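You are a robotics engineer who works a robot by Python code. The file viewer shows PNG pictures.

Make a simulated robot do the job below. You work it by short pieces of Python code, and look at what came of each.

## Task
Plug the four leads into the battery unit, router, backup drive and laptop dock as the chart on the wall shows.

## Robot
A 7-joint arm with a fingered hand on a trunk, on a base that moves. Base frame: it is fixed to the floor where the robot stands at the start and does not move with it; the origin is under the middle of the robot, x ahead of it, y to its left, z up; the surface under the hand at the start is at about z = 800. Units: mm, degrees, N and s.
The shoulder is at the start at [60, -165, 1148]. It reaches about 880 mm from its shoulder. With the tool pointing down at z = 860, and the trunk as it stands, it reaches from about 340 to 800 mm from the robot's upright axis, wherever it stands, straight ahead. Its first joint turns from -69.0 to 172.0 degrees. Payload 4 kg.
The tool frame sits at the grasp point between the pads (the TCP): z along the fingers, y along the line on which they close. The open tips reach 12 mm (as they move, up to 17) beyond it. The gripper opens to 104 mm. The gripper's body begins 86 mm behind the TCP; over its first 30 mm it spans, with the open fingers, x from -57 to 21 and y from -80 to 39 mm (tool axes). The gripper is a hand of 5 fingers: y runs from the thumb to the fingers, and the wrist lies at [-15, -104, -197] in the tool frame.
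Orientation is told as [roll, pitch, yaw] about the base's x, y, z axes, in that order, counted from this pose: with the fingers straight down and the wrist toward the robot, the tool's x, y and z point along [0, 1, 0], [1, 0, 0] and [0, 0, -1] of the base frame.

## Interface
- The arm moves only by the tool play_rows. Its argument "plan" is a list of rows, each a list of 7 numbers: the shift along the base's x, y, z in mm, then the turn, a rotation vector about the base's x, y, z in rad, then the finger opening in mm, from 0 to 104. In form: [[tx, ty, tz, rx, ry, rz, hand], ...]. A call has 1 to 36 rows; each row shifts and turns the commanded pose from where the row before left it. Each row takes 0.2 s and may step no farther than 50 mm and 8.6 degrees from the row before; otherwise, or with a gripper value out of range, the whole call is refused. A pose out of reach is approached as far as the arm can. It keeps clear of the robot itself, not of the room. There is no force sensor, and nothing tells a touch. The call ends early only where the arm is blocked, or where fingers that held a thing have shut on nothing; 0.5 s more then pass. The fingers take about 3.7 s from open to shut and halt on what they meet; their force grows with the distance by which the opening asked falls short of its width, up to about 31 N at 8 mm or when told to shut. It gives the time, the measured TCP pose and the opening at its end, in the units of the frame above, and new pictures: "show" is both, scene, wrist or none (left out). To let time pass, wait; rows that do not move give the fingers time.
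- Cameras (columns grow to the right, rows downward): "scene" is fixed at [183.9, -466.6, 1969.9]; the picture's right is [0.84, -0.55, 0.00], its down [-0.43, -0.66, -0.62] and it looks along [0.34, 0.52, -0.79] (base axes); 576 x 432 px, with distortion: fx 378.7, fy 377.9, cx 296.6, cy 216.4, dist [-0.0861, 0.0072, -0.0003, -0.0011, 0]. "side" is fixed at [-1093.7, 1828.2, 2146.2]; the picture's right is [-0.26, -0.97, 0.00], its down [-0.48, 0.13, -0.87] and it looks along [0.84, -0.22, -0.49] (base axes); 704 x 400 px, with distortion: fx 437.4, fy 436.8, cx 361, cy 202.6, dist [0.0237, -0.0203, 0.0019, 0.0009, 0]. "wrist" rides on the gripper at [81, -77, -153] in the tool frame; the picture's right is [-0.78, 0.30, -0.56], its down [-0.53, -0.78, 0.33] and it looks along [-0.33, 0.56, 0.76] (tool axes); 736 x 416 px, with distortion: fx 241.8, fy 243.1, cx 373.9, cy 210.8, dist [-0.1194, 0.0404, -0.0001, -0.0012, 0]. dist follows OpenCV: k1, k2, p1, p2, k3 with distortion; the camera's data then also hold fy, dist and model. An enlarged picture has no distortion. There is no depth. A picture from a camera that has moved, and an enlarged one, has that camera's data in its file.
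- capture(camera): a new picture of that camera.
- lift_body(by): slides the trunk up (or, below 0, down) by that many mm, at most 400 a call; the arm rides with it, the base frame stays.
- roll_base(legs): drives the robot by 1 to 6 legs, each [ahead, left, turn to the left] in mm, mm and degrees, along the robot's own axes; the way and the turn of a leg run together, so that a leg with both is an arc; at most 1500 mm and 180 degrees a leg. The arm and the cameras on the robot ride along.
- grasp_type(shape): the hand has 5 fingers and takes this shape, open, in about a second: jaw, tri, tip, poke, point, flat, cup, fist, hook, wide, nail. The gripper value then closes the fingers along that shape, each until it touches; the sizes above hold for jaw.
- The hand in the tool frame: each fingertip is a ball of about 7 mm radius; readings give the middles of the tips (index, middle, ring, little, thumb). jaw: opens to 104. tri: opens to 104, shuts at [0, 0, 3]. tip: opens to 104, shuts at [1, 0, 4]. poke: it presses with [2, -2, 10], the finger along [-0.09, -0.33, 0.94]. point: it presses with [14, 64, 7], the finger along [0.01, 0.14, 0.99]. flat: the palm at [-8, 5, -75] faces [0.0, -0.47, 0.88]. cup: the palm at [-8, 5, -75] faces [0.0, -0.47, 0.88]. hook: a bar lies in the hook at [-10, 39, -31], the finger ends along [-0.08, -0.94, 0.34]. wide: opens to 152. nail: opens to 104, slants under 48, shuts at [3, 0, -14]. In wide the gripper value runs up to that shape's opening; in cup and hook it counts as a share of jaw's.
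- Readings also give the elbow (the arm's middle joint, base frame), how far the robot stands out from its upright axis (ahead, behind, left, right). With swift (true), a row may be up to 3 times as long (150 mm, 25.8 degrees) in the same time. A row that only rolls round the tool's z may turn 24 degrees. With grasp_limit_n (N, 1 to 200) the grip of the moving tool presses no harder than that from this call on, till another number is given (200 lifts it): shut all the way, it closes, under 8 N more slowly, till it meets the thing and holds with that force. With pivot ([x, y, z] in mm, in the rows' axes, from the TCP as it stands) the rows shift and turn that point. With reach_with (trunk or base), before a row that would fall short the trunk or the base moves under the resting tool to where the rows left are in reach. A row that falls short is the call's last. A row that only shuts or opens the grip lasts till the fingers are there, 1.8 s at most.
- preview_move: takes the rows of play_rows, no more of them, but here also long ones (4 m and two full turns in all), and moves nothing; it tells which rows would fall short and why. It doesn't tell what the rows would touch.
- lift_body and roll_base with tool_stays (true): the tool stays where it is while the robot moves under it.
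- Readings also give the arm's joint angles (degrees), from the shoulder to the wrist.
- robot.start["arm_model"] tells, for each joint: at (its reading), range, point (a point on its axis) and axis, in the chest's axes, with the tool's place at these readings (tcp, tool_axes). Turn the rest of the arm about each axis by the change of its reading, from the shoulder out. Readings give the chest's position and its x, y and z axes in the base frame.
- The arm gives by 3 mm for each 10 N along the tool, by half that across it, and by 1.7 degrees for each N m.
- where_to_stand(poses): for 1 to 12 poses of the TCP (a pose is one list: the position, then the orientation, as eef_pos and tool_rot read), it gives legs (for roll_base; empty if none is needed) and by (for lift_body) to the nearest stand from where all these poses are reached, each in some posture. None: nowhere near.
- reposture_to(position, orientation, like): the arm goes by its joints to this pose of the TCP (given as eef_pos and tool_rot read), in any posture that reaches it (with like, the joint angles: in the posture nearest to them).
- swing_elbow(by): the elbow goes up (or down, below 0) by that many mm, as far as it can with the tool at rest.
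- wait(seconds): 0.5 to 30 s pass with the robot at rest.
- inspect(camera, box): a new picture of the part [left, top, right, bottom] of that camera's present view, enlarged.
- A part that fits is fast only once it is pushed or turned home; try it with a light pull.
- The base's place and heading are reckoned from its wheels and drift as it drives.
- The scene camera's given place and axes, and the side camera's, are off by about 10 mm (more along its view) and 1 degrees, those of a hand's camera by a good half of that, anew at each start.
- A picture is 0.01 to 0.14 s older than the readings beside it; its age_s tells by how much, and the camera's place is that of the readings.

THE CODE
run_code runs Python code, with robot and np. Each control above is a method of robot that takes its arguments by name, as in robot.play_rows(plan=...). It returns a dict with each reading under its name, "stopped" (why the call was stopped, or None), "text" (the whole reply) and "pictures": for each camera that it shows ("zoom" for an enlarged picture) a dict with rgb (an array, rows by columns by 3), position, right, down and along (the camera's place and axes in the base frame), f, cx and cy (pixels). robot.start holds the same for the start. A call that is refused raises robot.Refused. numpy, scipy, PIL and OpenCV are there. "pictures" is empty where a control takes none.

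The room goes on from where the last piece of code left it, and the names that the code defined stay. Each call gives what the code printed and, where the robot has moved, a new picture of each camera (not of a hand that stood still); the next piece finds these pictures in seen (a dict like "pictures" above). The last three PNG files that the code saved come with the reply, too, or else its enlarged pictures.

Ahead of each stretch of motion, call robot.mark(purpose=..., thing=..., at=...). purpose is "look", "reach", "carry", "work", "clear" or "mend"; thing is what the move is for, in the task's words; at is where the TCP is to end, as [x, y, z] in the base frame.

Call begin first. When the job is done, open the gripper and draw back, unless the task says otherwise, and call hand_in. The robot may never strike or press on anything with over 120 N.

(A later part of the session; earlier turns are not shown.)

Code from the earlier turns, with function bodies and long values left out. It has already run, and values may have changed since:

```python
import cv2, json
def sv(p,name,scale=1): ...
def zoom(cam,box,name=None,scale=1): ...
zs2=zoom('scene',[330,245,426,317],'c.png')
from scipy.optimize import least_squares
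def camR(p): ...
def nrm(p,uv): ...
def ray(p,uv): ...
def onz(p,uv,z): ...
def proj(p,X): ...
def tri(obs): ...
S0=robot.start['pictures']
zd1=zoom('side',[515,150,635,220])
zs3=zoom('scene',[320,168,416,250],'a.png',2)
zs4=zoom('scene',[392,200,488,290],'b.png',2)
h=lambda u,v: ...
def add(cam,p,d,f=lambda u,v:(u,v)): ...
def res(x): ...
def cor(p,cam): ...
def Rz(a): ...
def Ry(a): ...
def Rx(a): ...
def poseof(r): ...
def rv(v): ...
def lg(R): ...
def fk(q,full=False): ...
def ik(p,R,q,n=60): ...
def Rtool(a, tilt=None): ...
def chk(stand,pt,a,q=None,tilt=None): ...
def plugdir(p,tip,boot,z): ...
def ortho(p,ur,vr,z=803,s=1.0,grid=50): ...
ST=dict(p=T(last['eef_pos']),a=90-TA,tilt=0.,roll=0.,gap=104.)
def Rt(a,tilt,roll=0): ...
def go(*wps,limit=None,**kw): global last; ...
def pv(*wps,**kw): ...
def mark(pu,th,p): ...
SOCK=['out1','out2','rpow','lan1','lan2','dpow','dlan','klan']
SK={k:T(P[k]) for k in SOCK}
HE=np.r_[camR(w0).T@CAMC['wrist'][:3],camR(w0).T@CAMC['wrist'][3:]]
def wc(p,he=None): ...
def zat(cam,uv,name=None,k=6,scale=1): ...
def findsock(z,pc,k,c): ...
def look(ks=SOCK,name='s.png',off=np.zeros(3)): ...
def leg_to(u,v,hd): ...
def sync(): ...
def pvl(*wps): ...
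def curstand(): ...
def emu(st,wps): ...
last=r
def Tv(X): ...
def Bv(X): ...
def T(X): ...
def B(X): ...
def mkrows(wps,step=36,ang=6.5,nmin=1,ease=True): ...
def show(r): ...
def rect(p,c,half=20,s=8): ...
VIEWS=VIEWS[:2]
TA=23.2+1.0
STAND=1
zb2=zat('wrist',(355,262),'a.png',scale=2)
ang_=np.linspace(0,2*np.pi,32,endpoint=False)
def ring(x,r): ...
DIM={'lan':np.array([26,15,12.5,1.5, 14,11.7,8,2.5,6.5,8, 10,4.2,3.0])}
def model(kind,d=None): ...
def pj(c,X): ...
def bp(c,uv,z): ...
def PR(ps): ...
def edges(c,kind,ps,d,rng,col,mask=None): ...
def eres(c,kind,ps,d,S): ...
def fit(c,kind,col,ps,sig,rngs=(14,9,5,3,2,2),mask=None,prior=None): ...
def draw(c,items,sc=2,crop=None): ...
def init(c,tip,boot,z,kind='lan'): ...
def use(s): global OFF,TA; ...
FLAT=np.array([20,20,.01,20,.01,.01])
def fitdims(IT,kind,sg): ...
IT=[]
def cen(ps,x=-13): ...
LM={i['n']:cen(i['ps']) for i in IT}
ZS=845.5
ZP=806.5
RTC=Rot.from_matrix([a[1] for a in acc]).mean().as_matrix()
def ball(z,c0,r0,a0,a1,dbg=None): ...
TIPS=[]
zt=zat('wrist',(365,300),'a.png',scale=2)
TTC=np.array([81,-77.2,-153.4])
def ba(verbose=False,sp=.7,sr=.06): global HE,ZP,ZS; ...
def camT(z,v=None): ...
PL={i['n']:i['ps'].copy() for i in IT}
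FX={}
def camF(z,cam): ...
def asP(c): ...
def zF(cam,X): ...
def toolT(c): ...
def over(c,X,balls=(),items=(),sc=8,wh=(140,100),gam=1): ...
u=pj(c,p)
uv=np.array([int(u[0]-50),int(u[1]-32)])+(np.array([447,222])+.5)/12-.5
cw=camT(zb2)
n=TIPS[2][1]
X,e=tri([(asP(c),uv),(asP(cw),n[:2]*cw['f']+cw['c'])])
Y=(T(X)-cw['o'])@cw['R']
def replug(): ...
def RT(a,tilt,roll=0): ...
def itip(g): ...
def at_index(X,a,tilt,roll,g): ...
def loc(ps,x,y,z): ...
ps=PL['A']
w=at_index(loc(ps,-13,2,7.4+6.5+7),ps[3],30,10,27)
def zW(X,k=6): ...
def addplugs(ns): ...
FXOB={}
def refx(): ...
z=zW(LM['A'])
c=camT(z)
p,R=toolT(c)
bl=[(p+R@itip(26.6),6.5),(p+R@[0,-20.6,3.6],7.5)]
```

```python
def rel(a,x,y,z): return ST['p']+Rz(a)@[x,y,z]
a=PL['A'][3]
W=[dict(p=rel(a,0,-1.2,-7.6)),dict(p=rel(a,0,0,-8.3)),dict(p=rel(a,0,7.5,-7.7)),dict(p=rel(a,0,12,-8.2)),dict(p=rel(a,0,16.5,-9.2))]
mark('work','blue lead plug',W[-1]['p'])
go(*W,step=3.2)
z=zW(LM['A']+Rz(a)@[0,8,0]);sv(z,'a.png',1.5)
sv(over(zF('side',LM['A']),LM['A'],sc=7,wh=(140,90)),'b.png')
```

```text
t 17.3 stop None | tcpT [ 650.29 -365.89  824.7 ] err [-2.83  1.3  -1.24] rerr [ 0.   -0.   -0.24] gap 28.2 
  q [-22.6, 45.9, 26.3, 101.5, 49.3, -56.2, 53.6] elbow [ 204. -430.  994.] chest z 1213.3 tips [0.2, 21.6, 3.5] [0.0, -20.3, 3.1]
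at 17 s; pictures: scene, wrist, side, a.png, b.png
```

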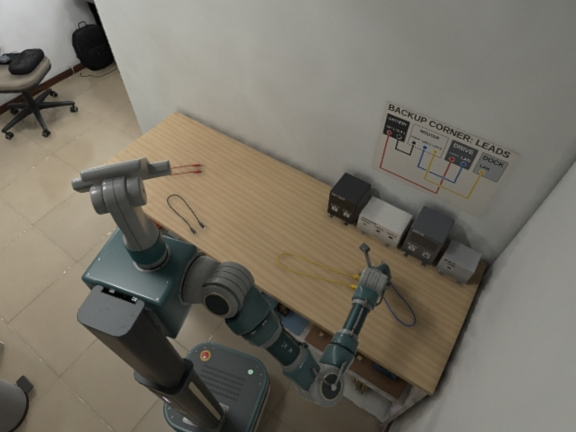

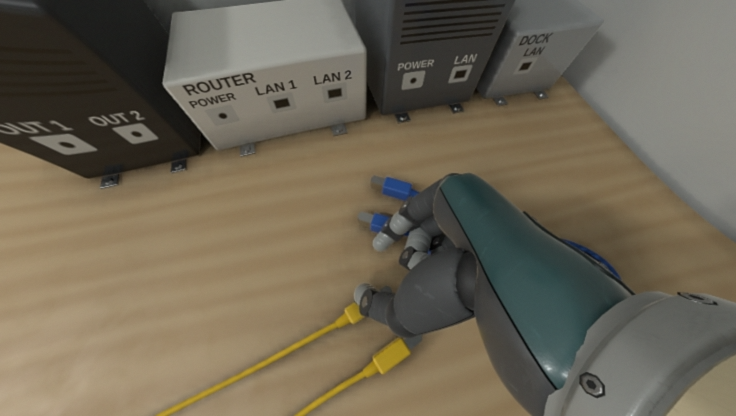

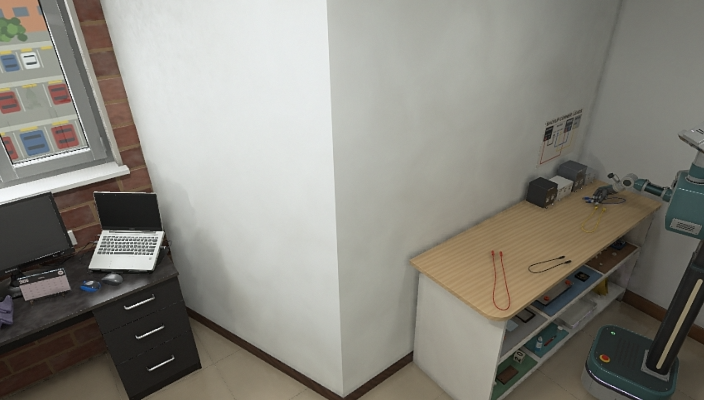

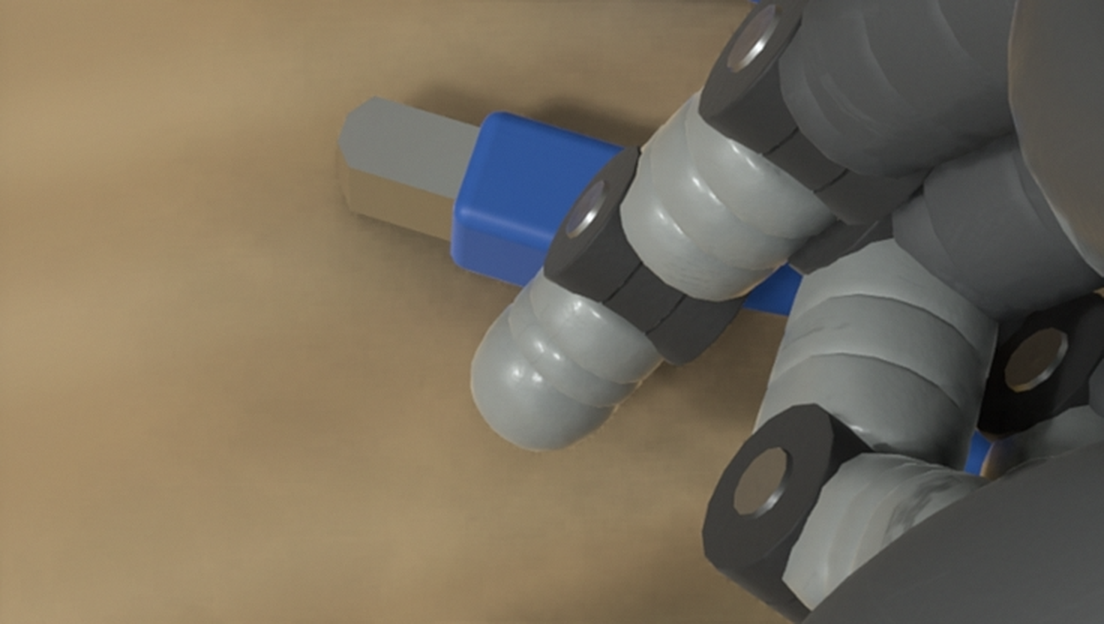

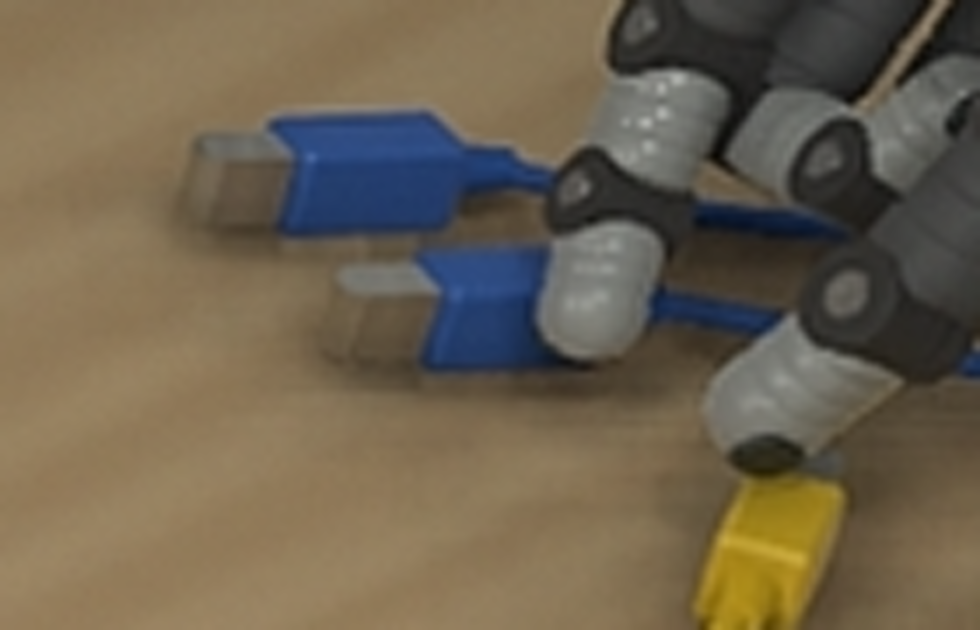

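```python
def look(ks=SOCK,name=None,off=np.zeros(3),verbose=False):
    p=robot.capture(camera='wrist')['pictures']['wrist'];ims=[];ob={};msg=[]
    for k in ks:
        c=SK[k]+off;pc=wc(p);Y=(B(c)-pc['position'])@camR(pc)
        if Y[2]<.35*np.linalg.norm(Y): continue
        uv=proj(pc,B(c))[0]
        if not(8<uv[0]<728 and 8<uv[1]<408): continue
        z=zat('wrist',uv);u2,im,mv,inf=findsock(z,wc(z),k,c);ims.append(im)
        good=u2 is not None and mv>.8 and np.all(abs(inf[1]/([12.85,8.87] if 'lan' in k else [6.72,6.67])-1)<.06)
        if good: ob[k]=nrm(z,u2)[0];msg.append(f'{k} {(inf[0]-c)[1:].round(1)}')
        else: msg.append(f'{k} -')
    print('; '.join(msg))
    while len(ims)%4: ims.append(ims[0]*0)
    if name: sv(np.vstack([np.hstack(ims[i:i+4]) for i in range(0,len(ims),4)]),name)
    return dict(pos=p['position'],R=camR(p),ob=ob,stand=STAND,cmd=B(ST['p']),eef=np.array(last['eef_pos']))
VIEWS.append(look());ba();replug();addplugs(['B','y2']);ba();replug()
c=camT(z);ps,*inf=fit(c,'lan','blue',PL['A'],FLAT);print((ps-PL['A'])[:3]@Rz(a),ps[3]-a,inf)
p,R=toolT(c);print('tool',p,p-ST['p'])
bl=[(p+R@itip(26),6.5),(p+R@[0,-20.6,3.6],7.5)];print('index rel plug',(bl[0][0]-PL['A'][:3])@Rz(PL['A'][3]))
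refx()
cs=zF('side',p)
sv(over(cs,bl[0][0],bl,[('lan',ps),('lan',PL['B']),('lan',PL['y1'])],sc=10,wh=(130,90)),'a.png')
sv(over(c,bl[0][0],bl,[('lan',ps)],sc=2,wh=(600,400)),'b.png')
```

```text
out1 [-1.6 -0. ]; out2 [-1.4  0.1]; rpow [-1.1  0.2]; lan1 [-1.1  0.2]; lan2 [-0.9  0.3]; dpow [-0.8  0.5]; dlan [-0.7  0.5]; klan [-0.7  0.7]
cost 19.9 px 0.13 max 0.42 HE [ 0.63 -6.54  7.76  0.3  -0.26 -0.19] [0.55 0.6  0.76 0.11 0.09 0.16] zs,zp [843.35 806.27] [1.14 1.2 ] stand [24.21 -3.67  6.38] last d [-0.27  0.34  0.06  0.09  0.    0.03]
B [ 0.01  0.   -0.    0.15  0.    0.  ] [273, 0.24]
y2 [-0.09  0.03  0.   -0.1  -0.    0.  ] [322, 0.25]
cost 20.2 px 0.13 max 0.45 HE [ 0.65 -6.52  7.77  0.3  -0.26 -0.22] [0.55 0.59 0.76 0.11 0.09 0.16] zs,zp [843.33 806.34] [1.14 1.19] stand [24.24 -3.45  6.77] last d [-0.33  0.3  -0.02  0.09 -0.02  0.04]
[-0.27 -1.08  0.  ] 0.444224294382515 [196, 0.24, array([0.02, 0.02, 0.01, 0.05, 0.01, 0.01])]
tool [ 650.56 -365.23  826.55] [-2.43  1.72  0.61]
index rel plug [-13.07  22.25  13.42]
side [18.67  0.02 22.52  0.14  0.91  0.02] 0.3502819027251627
scene [-0.27  8.01 -1.6  -0.21  0.01 -0.25] 0.19009128681360232
at 17 s; pictures: a.png, b.png
```

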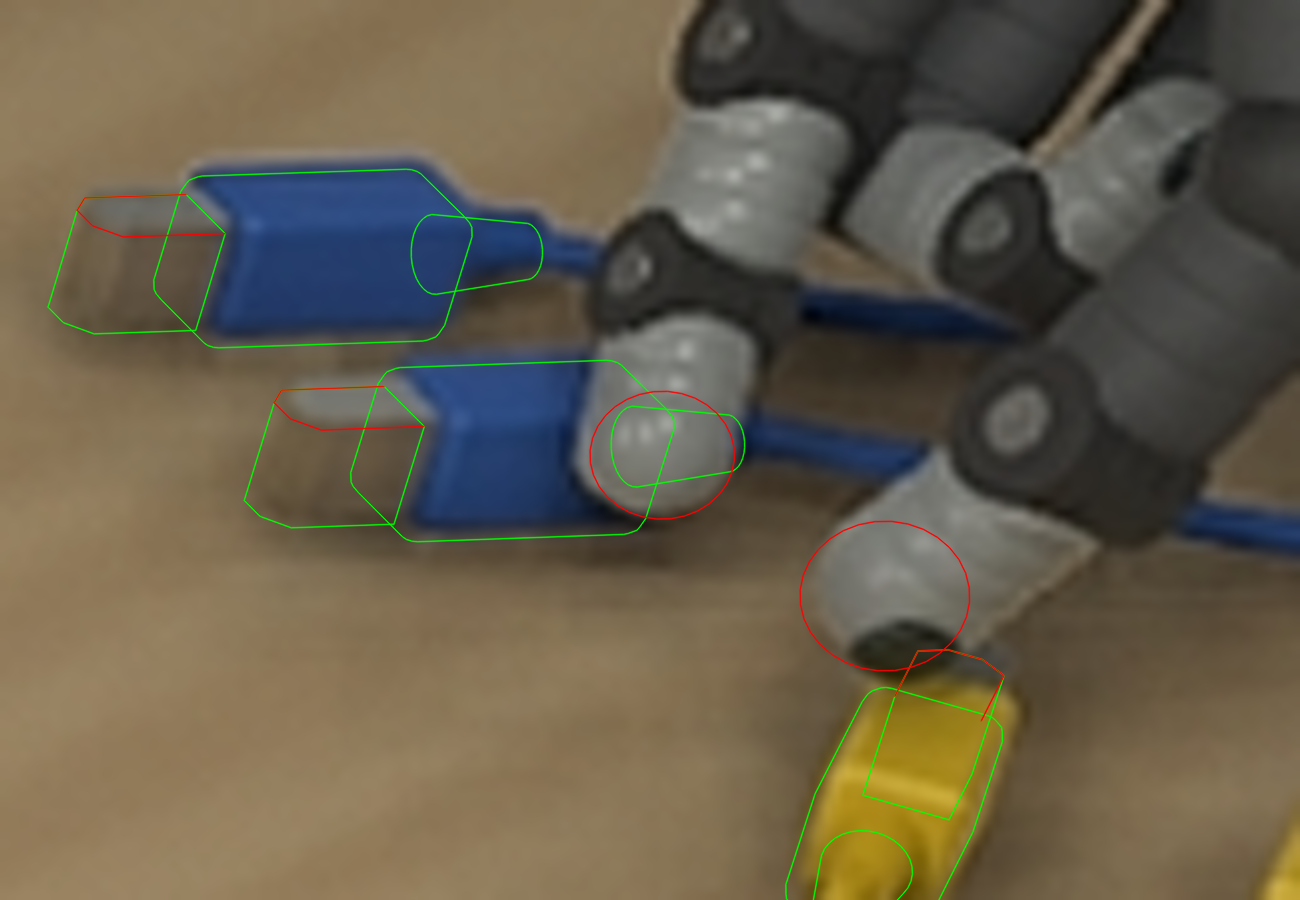

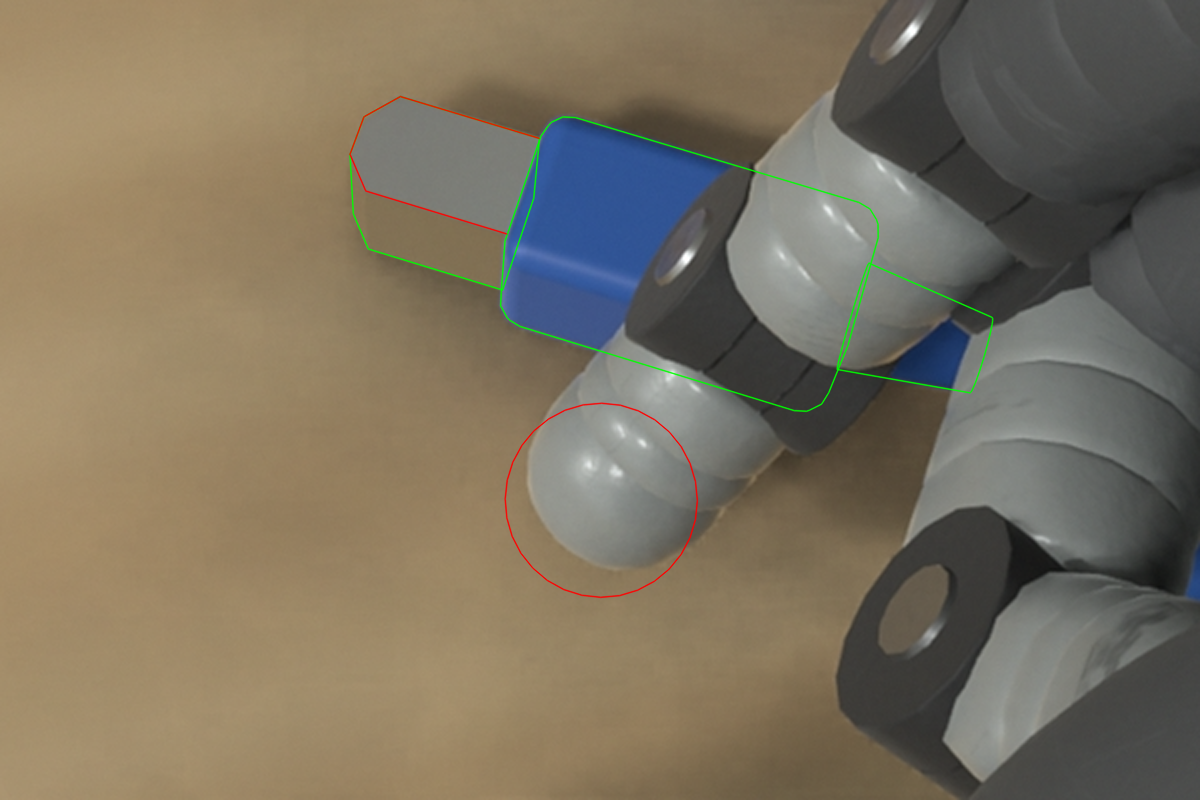

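```python
# present index centre against the plug (measured): y 21.3, z 12.8
y0,z0=21.3,12.8
W=[dict(p=rel(a,0,y-y0,zz-z0)) for y,zz in [(12,17.5),(3,18),(0.5,15),(1.5,12.4),(9,12.6),(14.5,12.2)]]
mark('mend','blue lead plug',W[-1]['p'])
go(*W,step=4)
z=zW(LM['A']+Rz(a)@[0,8,0]);sv(z,'a.png',1.5)
sv(over(zF('side',LM['A']),LM['A'],sc=7,wh=(140,90)),'b.png')
```

```text
t 20.2 stop None | tcpT [ 658.63 -366.83  828.  ] err [0.02 3.96 2.66] rerr [-0.09 -0.3  -0.26] gap 27.0 
  q [-21.3, 46.5, 25.7, 100.2, 49.8, -56.1, 53.0] elbow [ 209. -428.  995.] chest z 1214.3 tips [-0.1, 20.1, 3.8] [0.0, -20.3, 3.1]
at 20 s; pictures: scene, wrist, side, a.png, b.png
```

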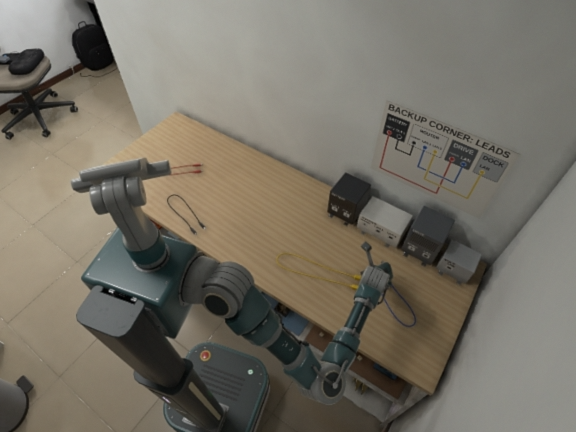

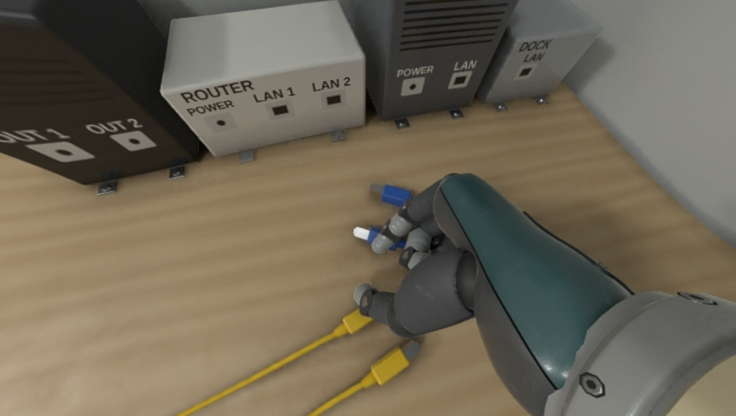

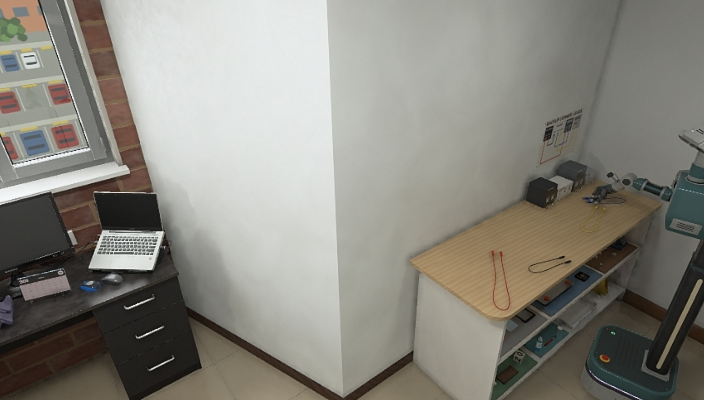

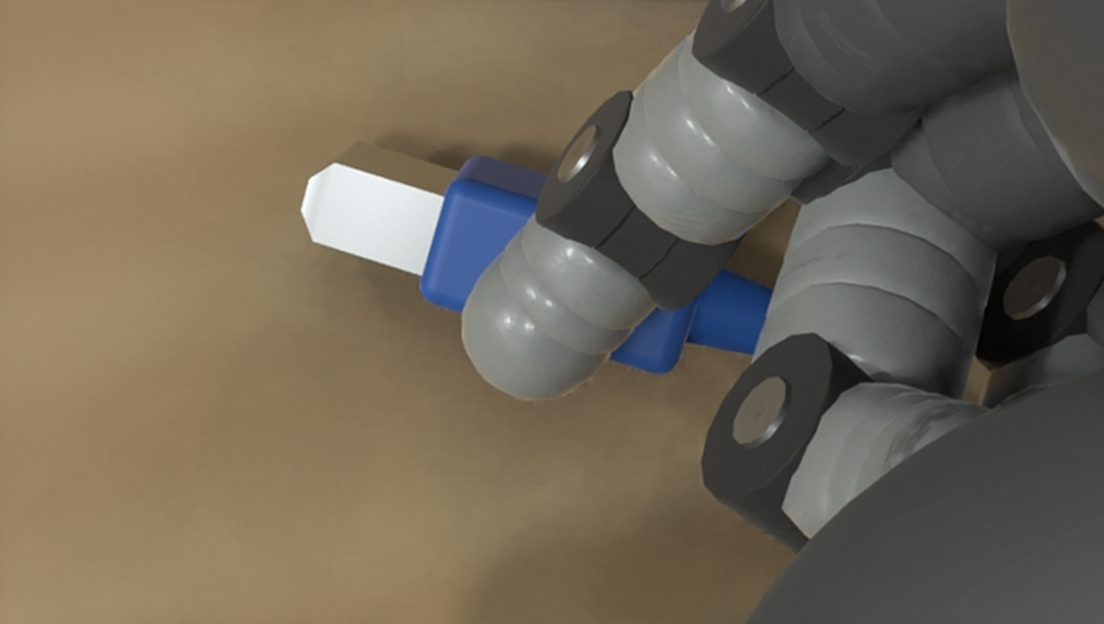

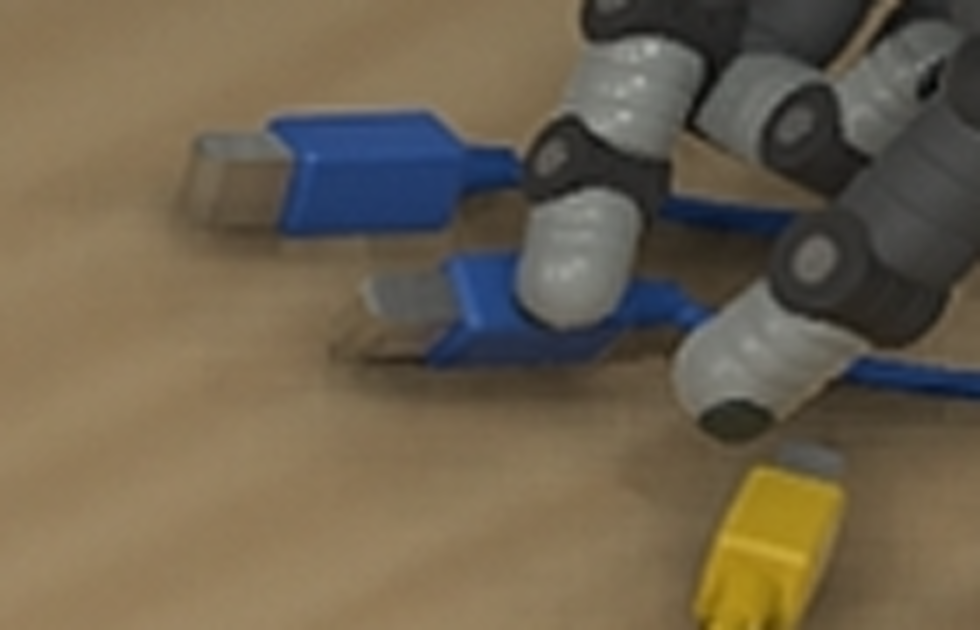

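```python
VIEWS.append(look());ba();replug();addplugs(['B','y2']);ba();replug()
c=camT(z);p0=PL['A'].copy();p0[:3]=loc(p0,0,5,2);p0[5]=-42
ps,*inf=fit(c,'lan','blue',p0,np.array([9,9,1,9,.5,20]));print((ps-PL['A'])[:3]@Rz(a),ps[3:],inf)
p,R=toolT(c);print('tool',p,p-ST['p'],'index rel plug',(p+R@itip(27)-PL['A'][:3])@Rz(a))
W=[dict(p=rel(a,0,5,-.3)),dict(p=rel(a,0,9,-1.6)),dict(p=rel(a,0,12,-3))]
mark('work','blue lead plug',W[-1]['p'])
W[-1]['roll']=13;W[-1]['p']=W[-1]['p']+(RT(a,30,10)-RT(a,30,13))@itip(27);W[1]['roll']=12;W[1]['p']=W[1]['p']+(RT(a,30,10)-RT(a,30,12))@itip(27)
go(*W,step=3.5)
z=zW(LM['A']+Rz(a)@[0,12,0]);sv(z,'a.png',1.5)
sv(over(zF('side',LM['A']),LM['A'],sc=7,wh=(140,90)),'b.png')
```

```text
out1 [ 0.7 -0.6]; out2 [ 0.6 -0.4]; rpow [ 0.5 -0.2]; lan1 [ 0.7 -0.2]; lan2 [ 0.9 -0. ]; dpow [1.3 0.2]; dlan [1.8 0.3]; klan [2.5 0.6]
cost 24.5 px 0.13 max 0.44 HE [ 0.68 -6.45  7.76  0.32 -0.27 -0.22] [0.54 0.59 0.76 0.11 0.09 0.16] zs,zp [843.05 805.99] [1.08 1.13] stand [24.28 -3.54  7.12] last d [-0.49 -0.24  0.46  0.01 -0.   -0.11]
B [-0.02 -0.11  0.    0.12  0.    0.  ] [247, 0.24]
y2 [-0.05 -0.11  0.   -0.03 -0.    0.  ] [386, 0.24]
cost 25.4 px 0.14 max 0.43 HE [ 0.7  -6.43  7.78  0.32 -0.28 -0.23] [0.54 0.59 0.76 0.11 0.09 0.16] zs,zp [843.05 806.03] [1.08 1.13] stand [24.3  -3.39  7.37] last d [-0.53 -0.16  0.39  0.01 -0.02 -0.12]
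[-0.24  3.75  2.01] [ 55.75  -0.7  -33.83] [203, 0.25, array([0.07, 0.03, 0.19, 0.1 , 0.27, 0.15])]
tool [ 656.87 -368.12  828.11] [-1.4   2.78  2.77] index rel plug [-11.77  14.84  15.27]
t 21.5 stop None | tcpT [ 646.05 -362.94  823.7 ] err [-2.63  1.4   0.34] rerr [-0.17 -0.25 -0.24] gap 26.5 
  q [-22.2, 46.5, 26.1, 100.7, 51.8, -58.1, 53.4] elbow [ 209. -432.  994.] chest z 1213.3 tips [0.0, 22.3, 5.0] [0.0, -20.3, 3.1]
at 21 s; pictures: scene, wrist, side, a.png, b.png
```

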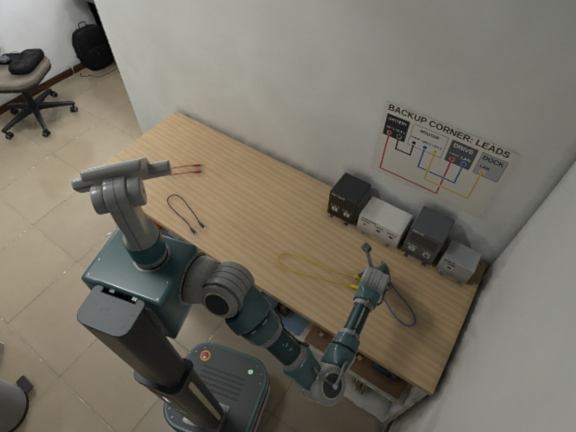

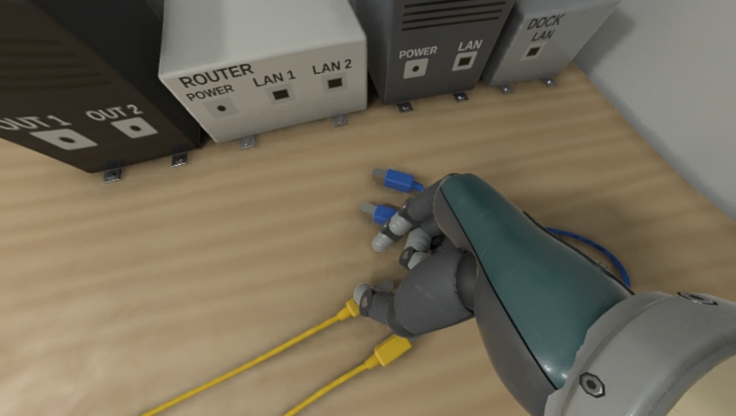

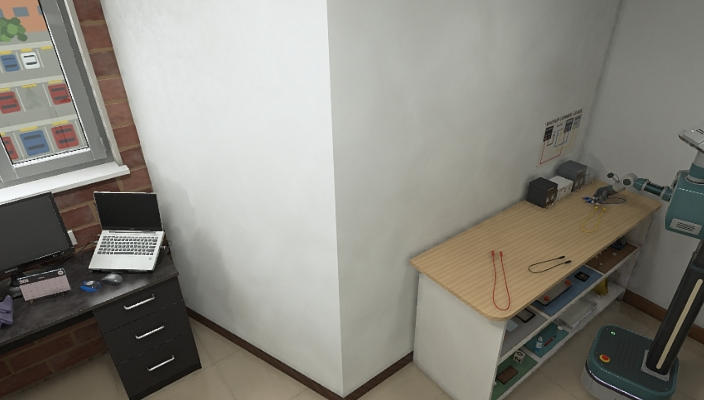

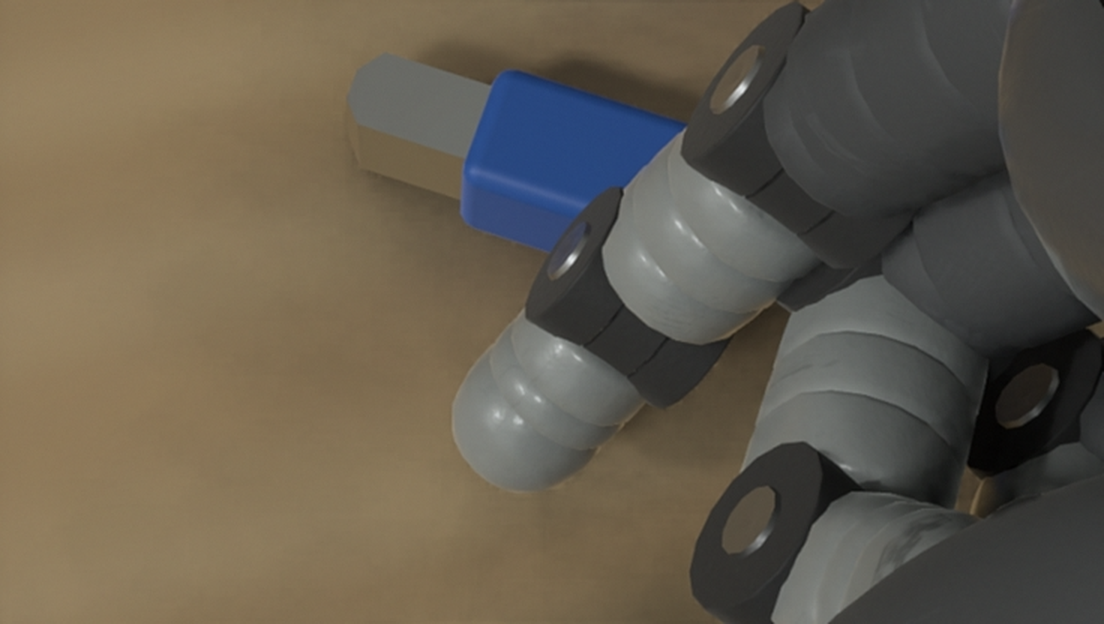

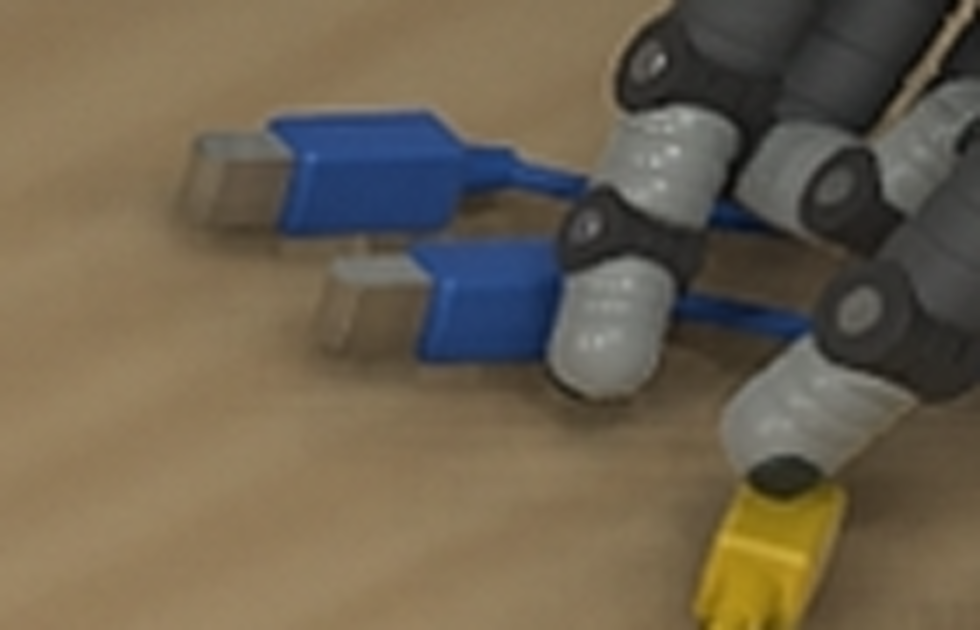

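```python
VIEWS.append(look());ba();replug();addplugs(['B','y2']);ba();replug()
c=camT(z);ps,*inf=fit(c,'lan','blue',PL['A'],FLAT,rngs=(20,14,9,5,3,2));print((ps-PL['A'])[:3]@Rz(a),ps[3:],inf)
p,R=toolT(c);ERR=p-ST['p'];RERR=np.degrees(lg(R@RT(ST['a'],ST['tilt'],ST['roll']).T));print('tool err',ERR,RERR)
psA=ps.copy();ZT=ZP-7.45
def at_mid(X,a,tilt,roll,g): return dict(p=np.array(X)-RT(a,tilt,roll)@[0,0,3.9]-ERR,a=a-RERR[2],tilt=tilt,roll=roll,gap=g)
G=loc(psA,-15,0,1.2);a=psA[3]
W=[dict(p=rel(a,0,-10,9),roll=10,tilt=32,gap=26),at_mid(G+[0,0,17]+Rz(a)@[0,4,0],a,39,1,22),at_mid(G+[0,0,10],a,40,0,22),at_mid(G,a,40,0,22)]
pvl(W[-1],dict(p=(780,-323,848),a=0),dict(roll=90))
mark('reach','blue lead plug',W[-1]['p']);go(*W,step=10)
VIEWS.append(look());ba();replug()
z=zW(G);c=camT(z);p,R=toolT(c);print('mid rel plug',(p+R@[0,0,3.9]-psA[:3])@Rz(a))
sv(draw(c,[('lan',psA)],1.5),'a.png')
sv(over(zF('side',LM['A']),LM['A'],sc=7,wh=(140,90)),'b.png')
```

```text
out1 [ 0.6 -0.6]; out2 [ 0.6 -0.6]; rpow [ 0.5 -0.6]; lan1 [ 0.5 -0.7]; lan2 [ 0.4 -0.7]; dpow [ 0.4 -0.8]; dlan [ 0.4 -0.8]; klan [ 0.4 -0.8]
cost 26.5 px 0.13 max 0.43 HE [ 0.66 -6.4   7.73  0.33 -0.27 -0.23] [0.53 0.58 0.76 0.11 0.08 0.15] zs,zp [842.87 805.84] [1.04 1.09] stand [24.31 -3.43  7.33] last d [ 0.05 -0.23  0.44 -0.03 -0.01 -0.01]
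B [-0.07  0.04  0.    0.04 -0.    0.  ] [319, 0.23]
y2 [-0.03  0.05  0.   -0.11 -0.    0.  ] [263, 0.24]
cost 26.8 px 0.13 max 0.4 HE [ 0.65 -6.41  7.72  0.33 -0.27 -0.23] [0.53 0.58 0.76 0.11 0.08 0.15] zs,zp [842.88 805.83] [1.04 1.09] stand [24.3  -3.49  7.21] last d [ 0.07 -0.27  0.46 -0.03 -0.01 -0.01]
[-0.84 -2.77  0.  ] [54.9  0.   0. ] [202, 0.21, array([0.02, 0.02, 0.01, 0.06, 0.01, 0.01])]
tool err [-2.02  1.27  0.77] [-0.01 -0.24 -0.13]
4 every row is in reach
fingertips at the last pose, as now bent (base frame): [[849.0, 26.0, 827.0], [826.0, -20.0, 852.0], [809.0, -24.0, 856.0], [796.0, -27.0, 857.0], [848.0, 25.0, 870.0]]
t 23.5 stop None | tcpT [ 683.78 -393.3   812.8 ] err [-2.91  0.94  3.57] rerr [-0.11 -0.16 -0.13] gap 18.7 
  q [-20.3, 40.8, 27.2, 91.7, 56.6, -38.0, 39.1] elbow [ 201. -405.  974.] chest z 1213.7 tips [0.3, 17.9, 4.4] [-0.2, -19.1, 2.8]
out1 [-0.3  1.3]; out2 [-0.1  1.5]; rpow [0.2 1.6]; lan1 [0.5 1.7]; lan2 [0.8 1.8]; dpow [1.3 2. ]; dlan [1.6 2.2]; klan [2.3 2.3]
cost 33.8 px 0.14 max 0.39 HE [ 0.58 -6.44  7.28  0.34 -0.25 -0.08] [0.53 0.58 0.74 0.1  0.08 0.13] zs,zp [843.88 806.66] [0.97 1.03] stand [24.14 -4.42  5.05] last d [-1.03 -0.81 -0.71  0.09  0.04 -0.07]
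mid rel plug [-15.08  -0.19   5.08]
at 24 s; pictures: scene, wrist, side, a.png, b.png
```

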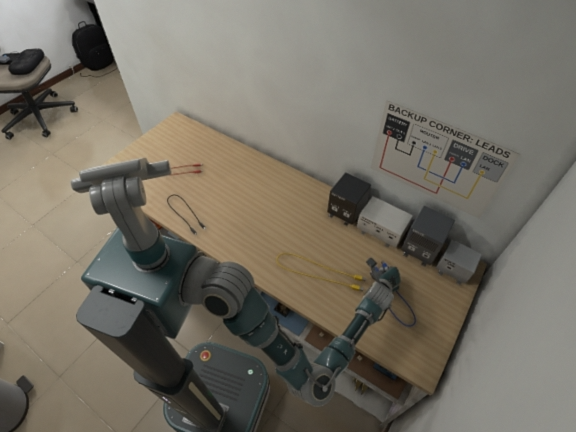

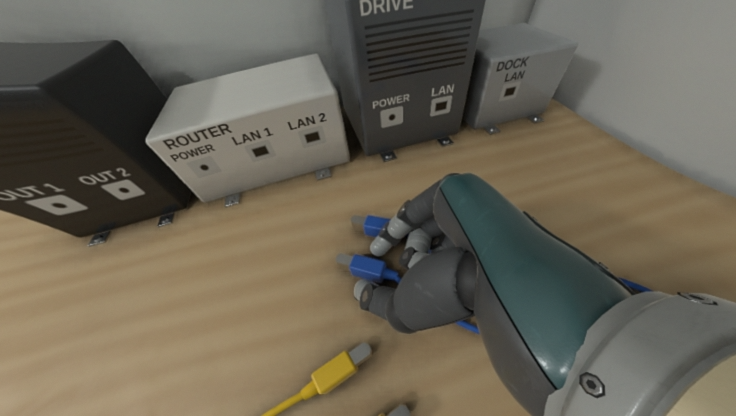

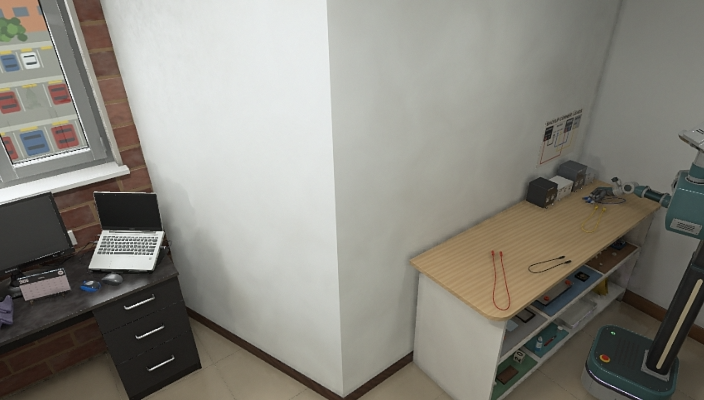

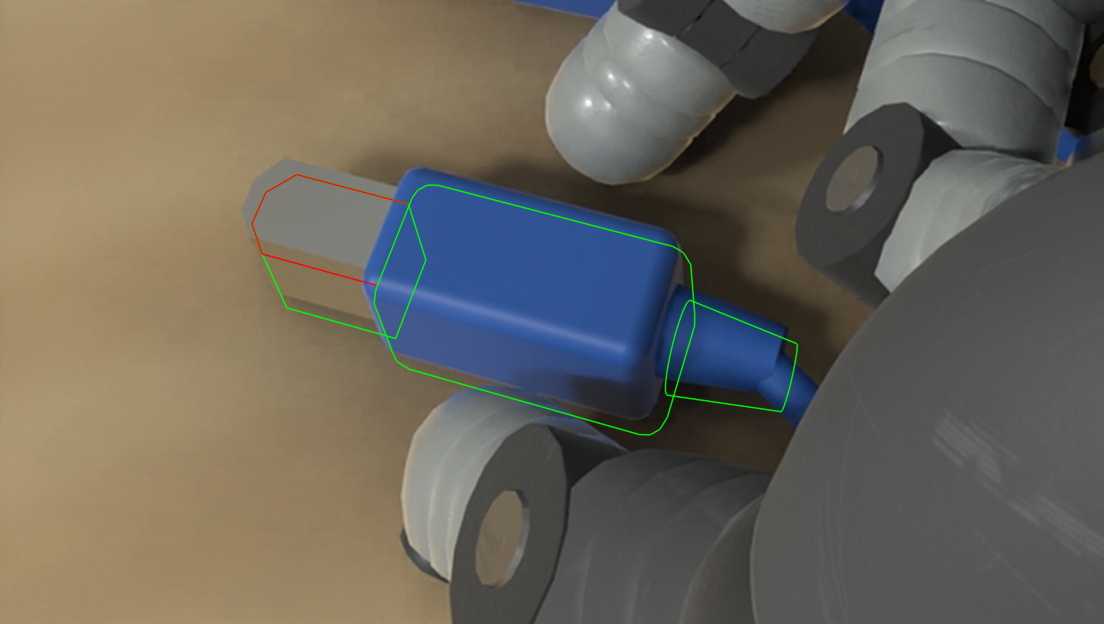

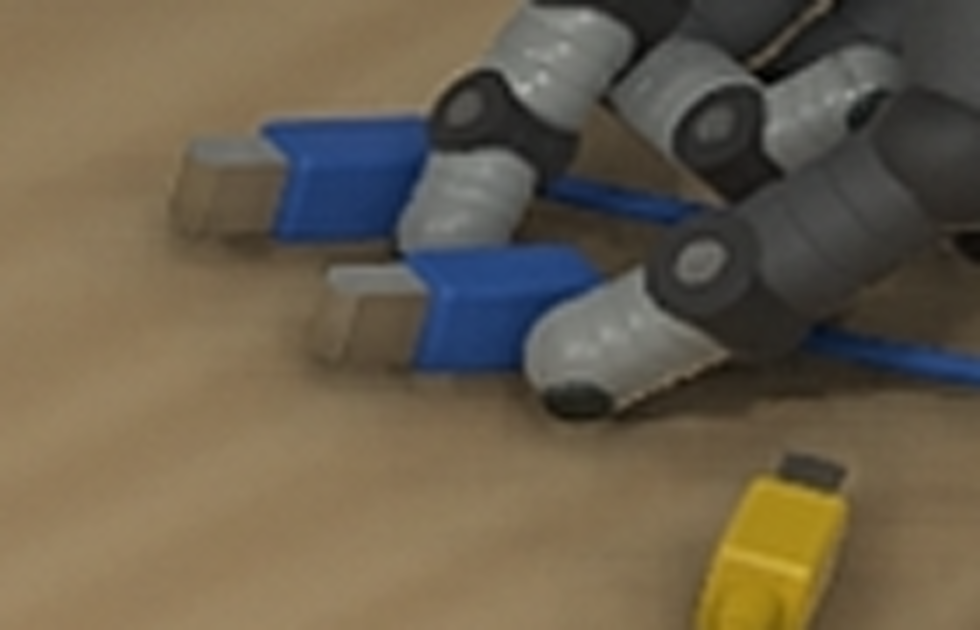

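```python
addplugs(['y1']);ba();replug();refx()
c=camT(z);p,R=toolT(c);p0=psA.copy();p0[2]=ZP
psA,*inf=fit(c,'lan','blue',p0,FLAT,rngs=(20,14,9,5,3,2));print(psA,inf)
print('mid rel plug',(p+R@[0,0,3.9]-psA[:3])@Rz(a),'err',p-ST['p'])
zB=zW(LM['B']);cB=camT(zB);psB,*inf=fit(cB,'lan','blue',PL['B'],np.array([9,9,.3,9,5,9]),rngs=(20,14,9,5,3,2));print(psB-PL['B'],inf)
sv(draw(cB,[('lan',PL['B'])],1.5),'a.png')
sv(over(zF('side',p),p+[-20,-20,15],[(p+R@itip(22),6.5),(p+R@[0,-18.5,3.6],7.5)],[('lan',psA),('lan',PL['B'])],sc=7,wh=(200,130),gam=.7),'b.png')
sv(over(zF('scene',p),p+[-30,-30,15],sc=4,wh=(320,240),gam=.7),'c.png')
```

```text
y1 [ 0.99  0.48  0.01  0.   -0.   -0.01] [440, 0.47]
cost 34.0 px 0.14 max 0.4 HE [ 0.62 -6.42  7.28  0.34 -0.26 -0.07] [0.53 0.57 0.74 0.1  0.08 0.13] zs,zp [843.92 806.7 ] [0.96 1.02] stand [24.14 -4.42  4.97] last d [-1.04 -0.83 -0.76  0.09  0.02 -0.06]
side [17.29  0.07 22.84  0.15  0.87  0.02] 0.3595000238889821
scene [-1.73  5.71 -2.87 -0.13 -0.08 -0.19] 0.14735968476182537
[ 696.24 -378.07  806.7    54.99   -0.      0.  ] [322, 0.26, array([0.01, 0.02, 0.01, 0.03, 0.01, 0.01])]
mid rel plug [-16.41   0.67   4.19] err [-2.08  1.34  4.64]
[ 1.43  0.13  0.44 -1.28 -2.93  0.41] [219, 0.25, array([0.15, 0.02, 0.21, 0.21, 0.33, 0.17])]
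at 24 s; pictures: a.png, b.png, c.png
```

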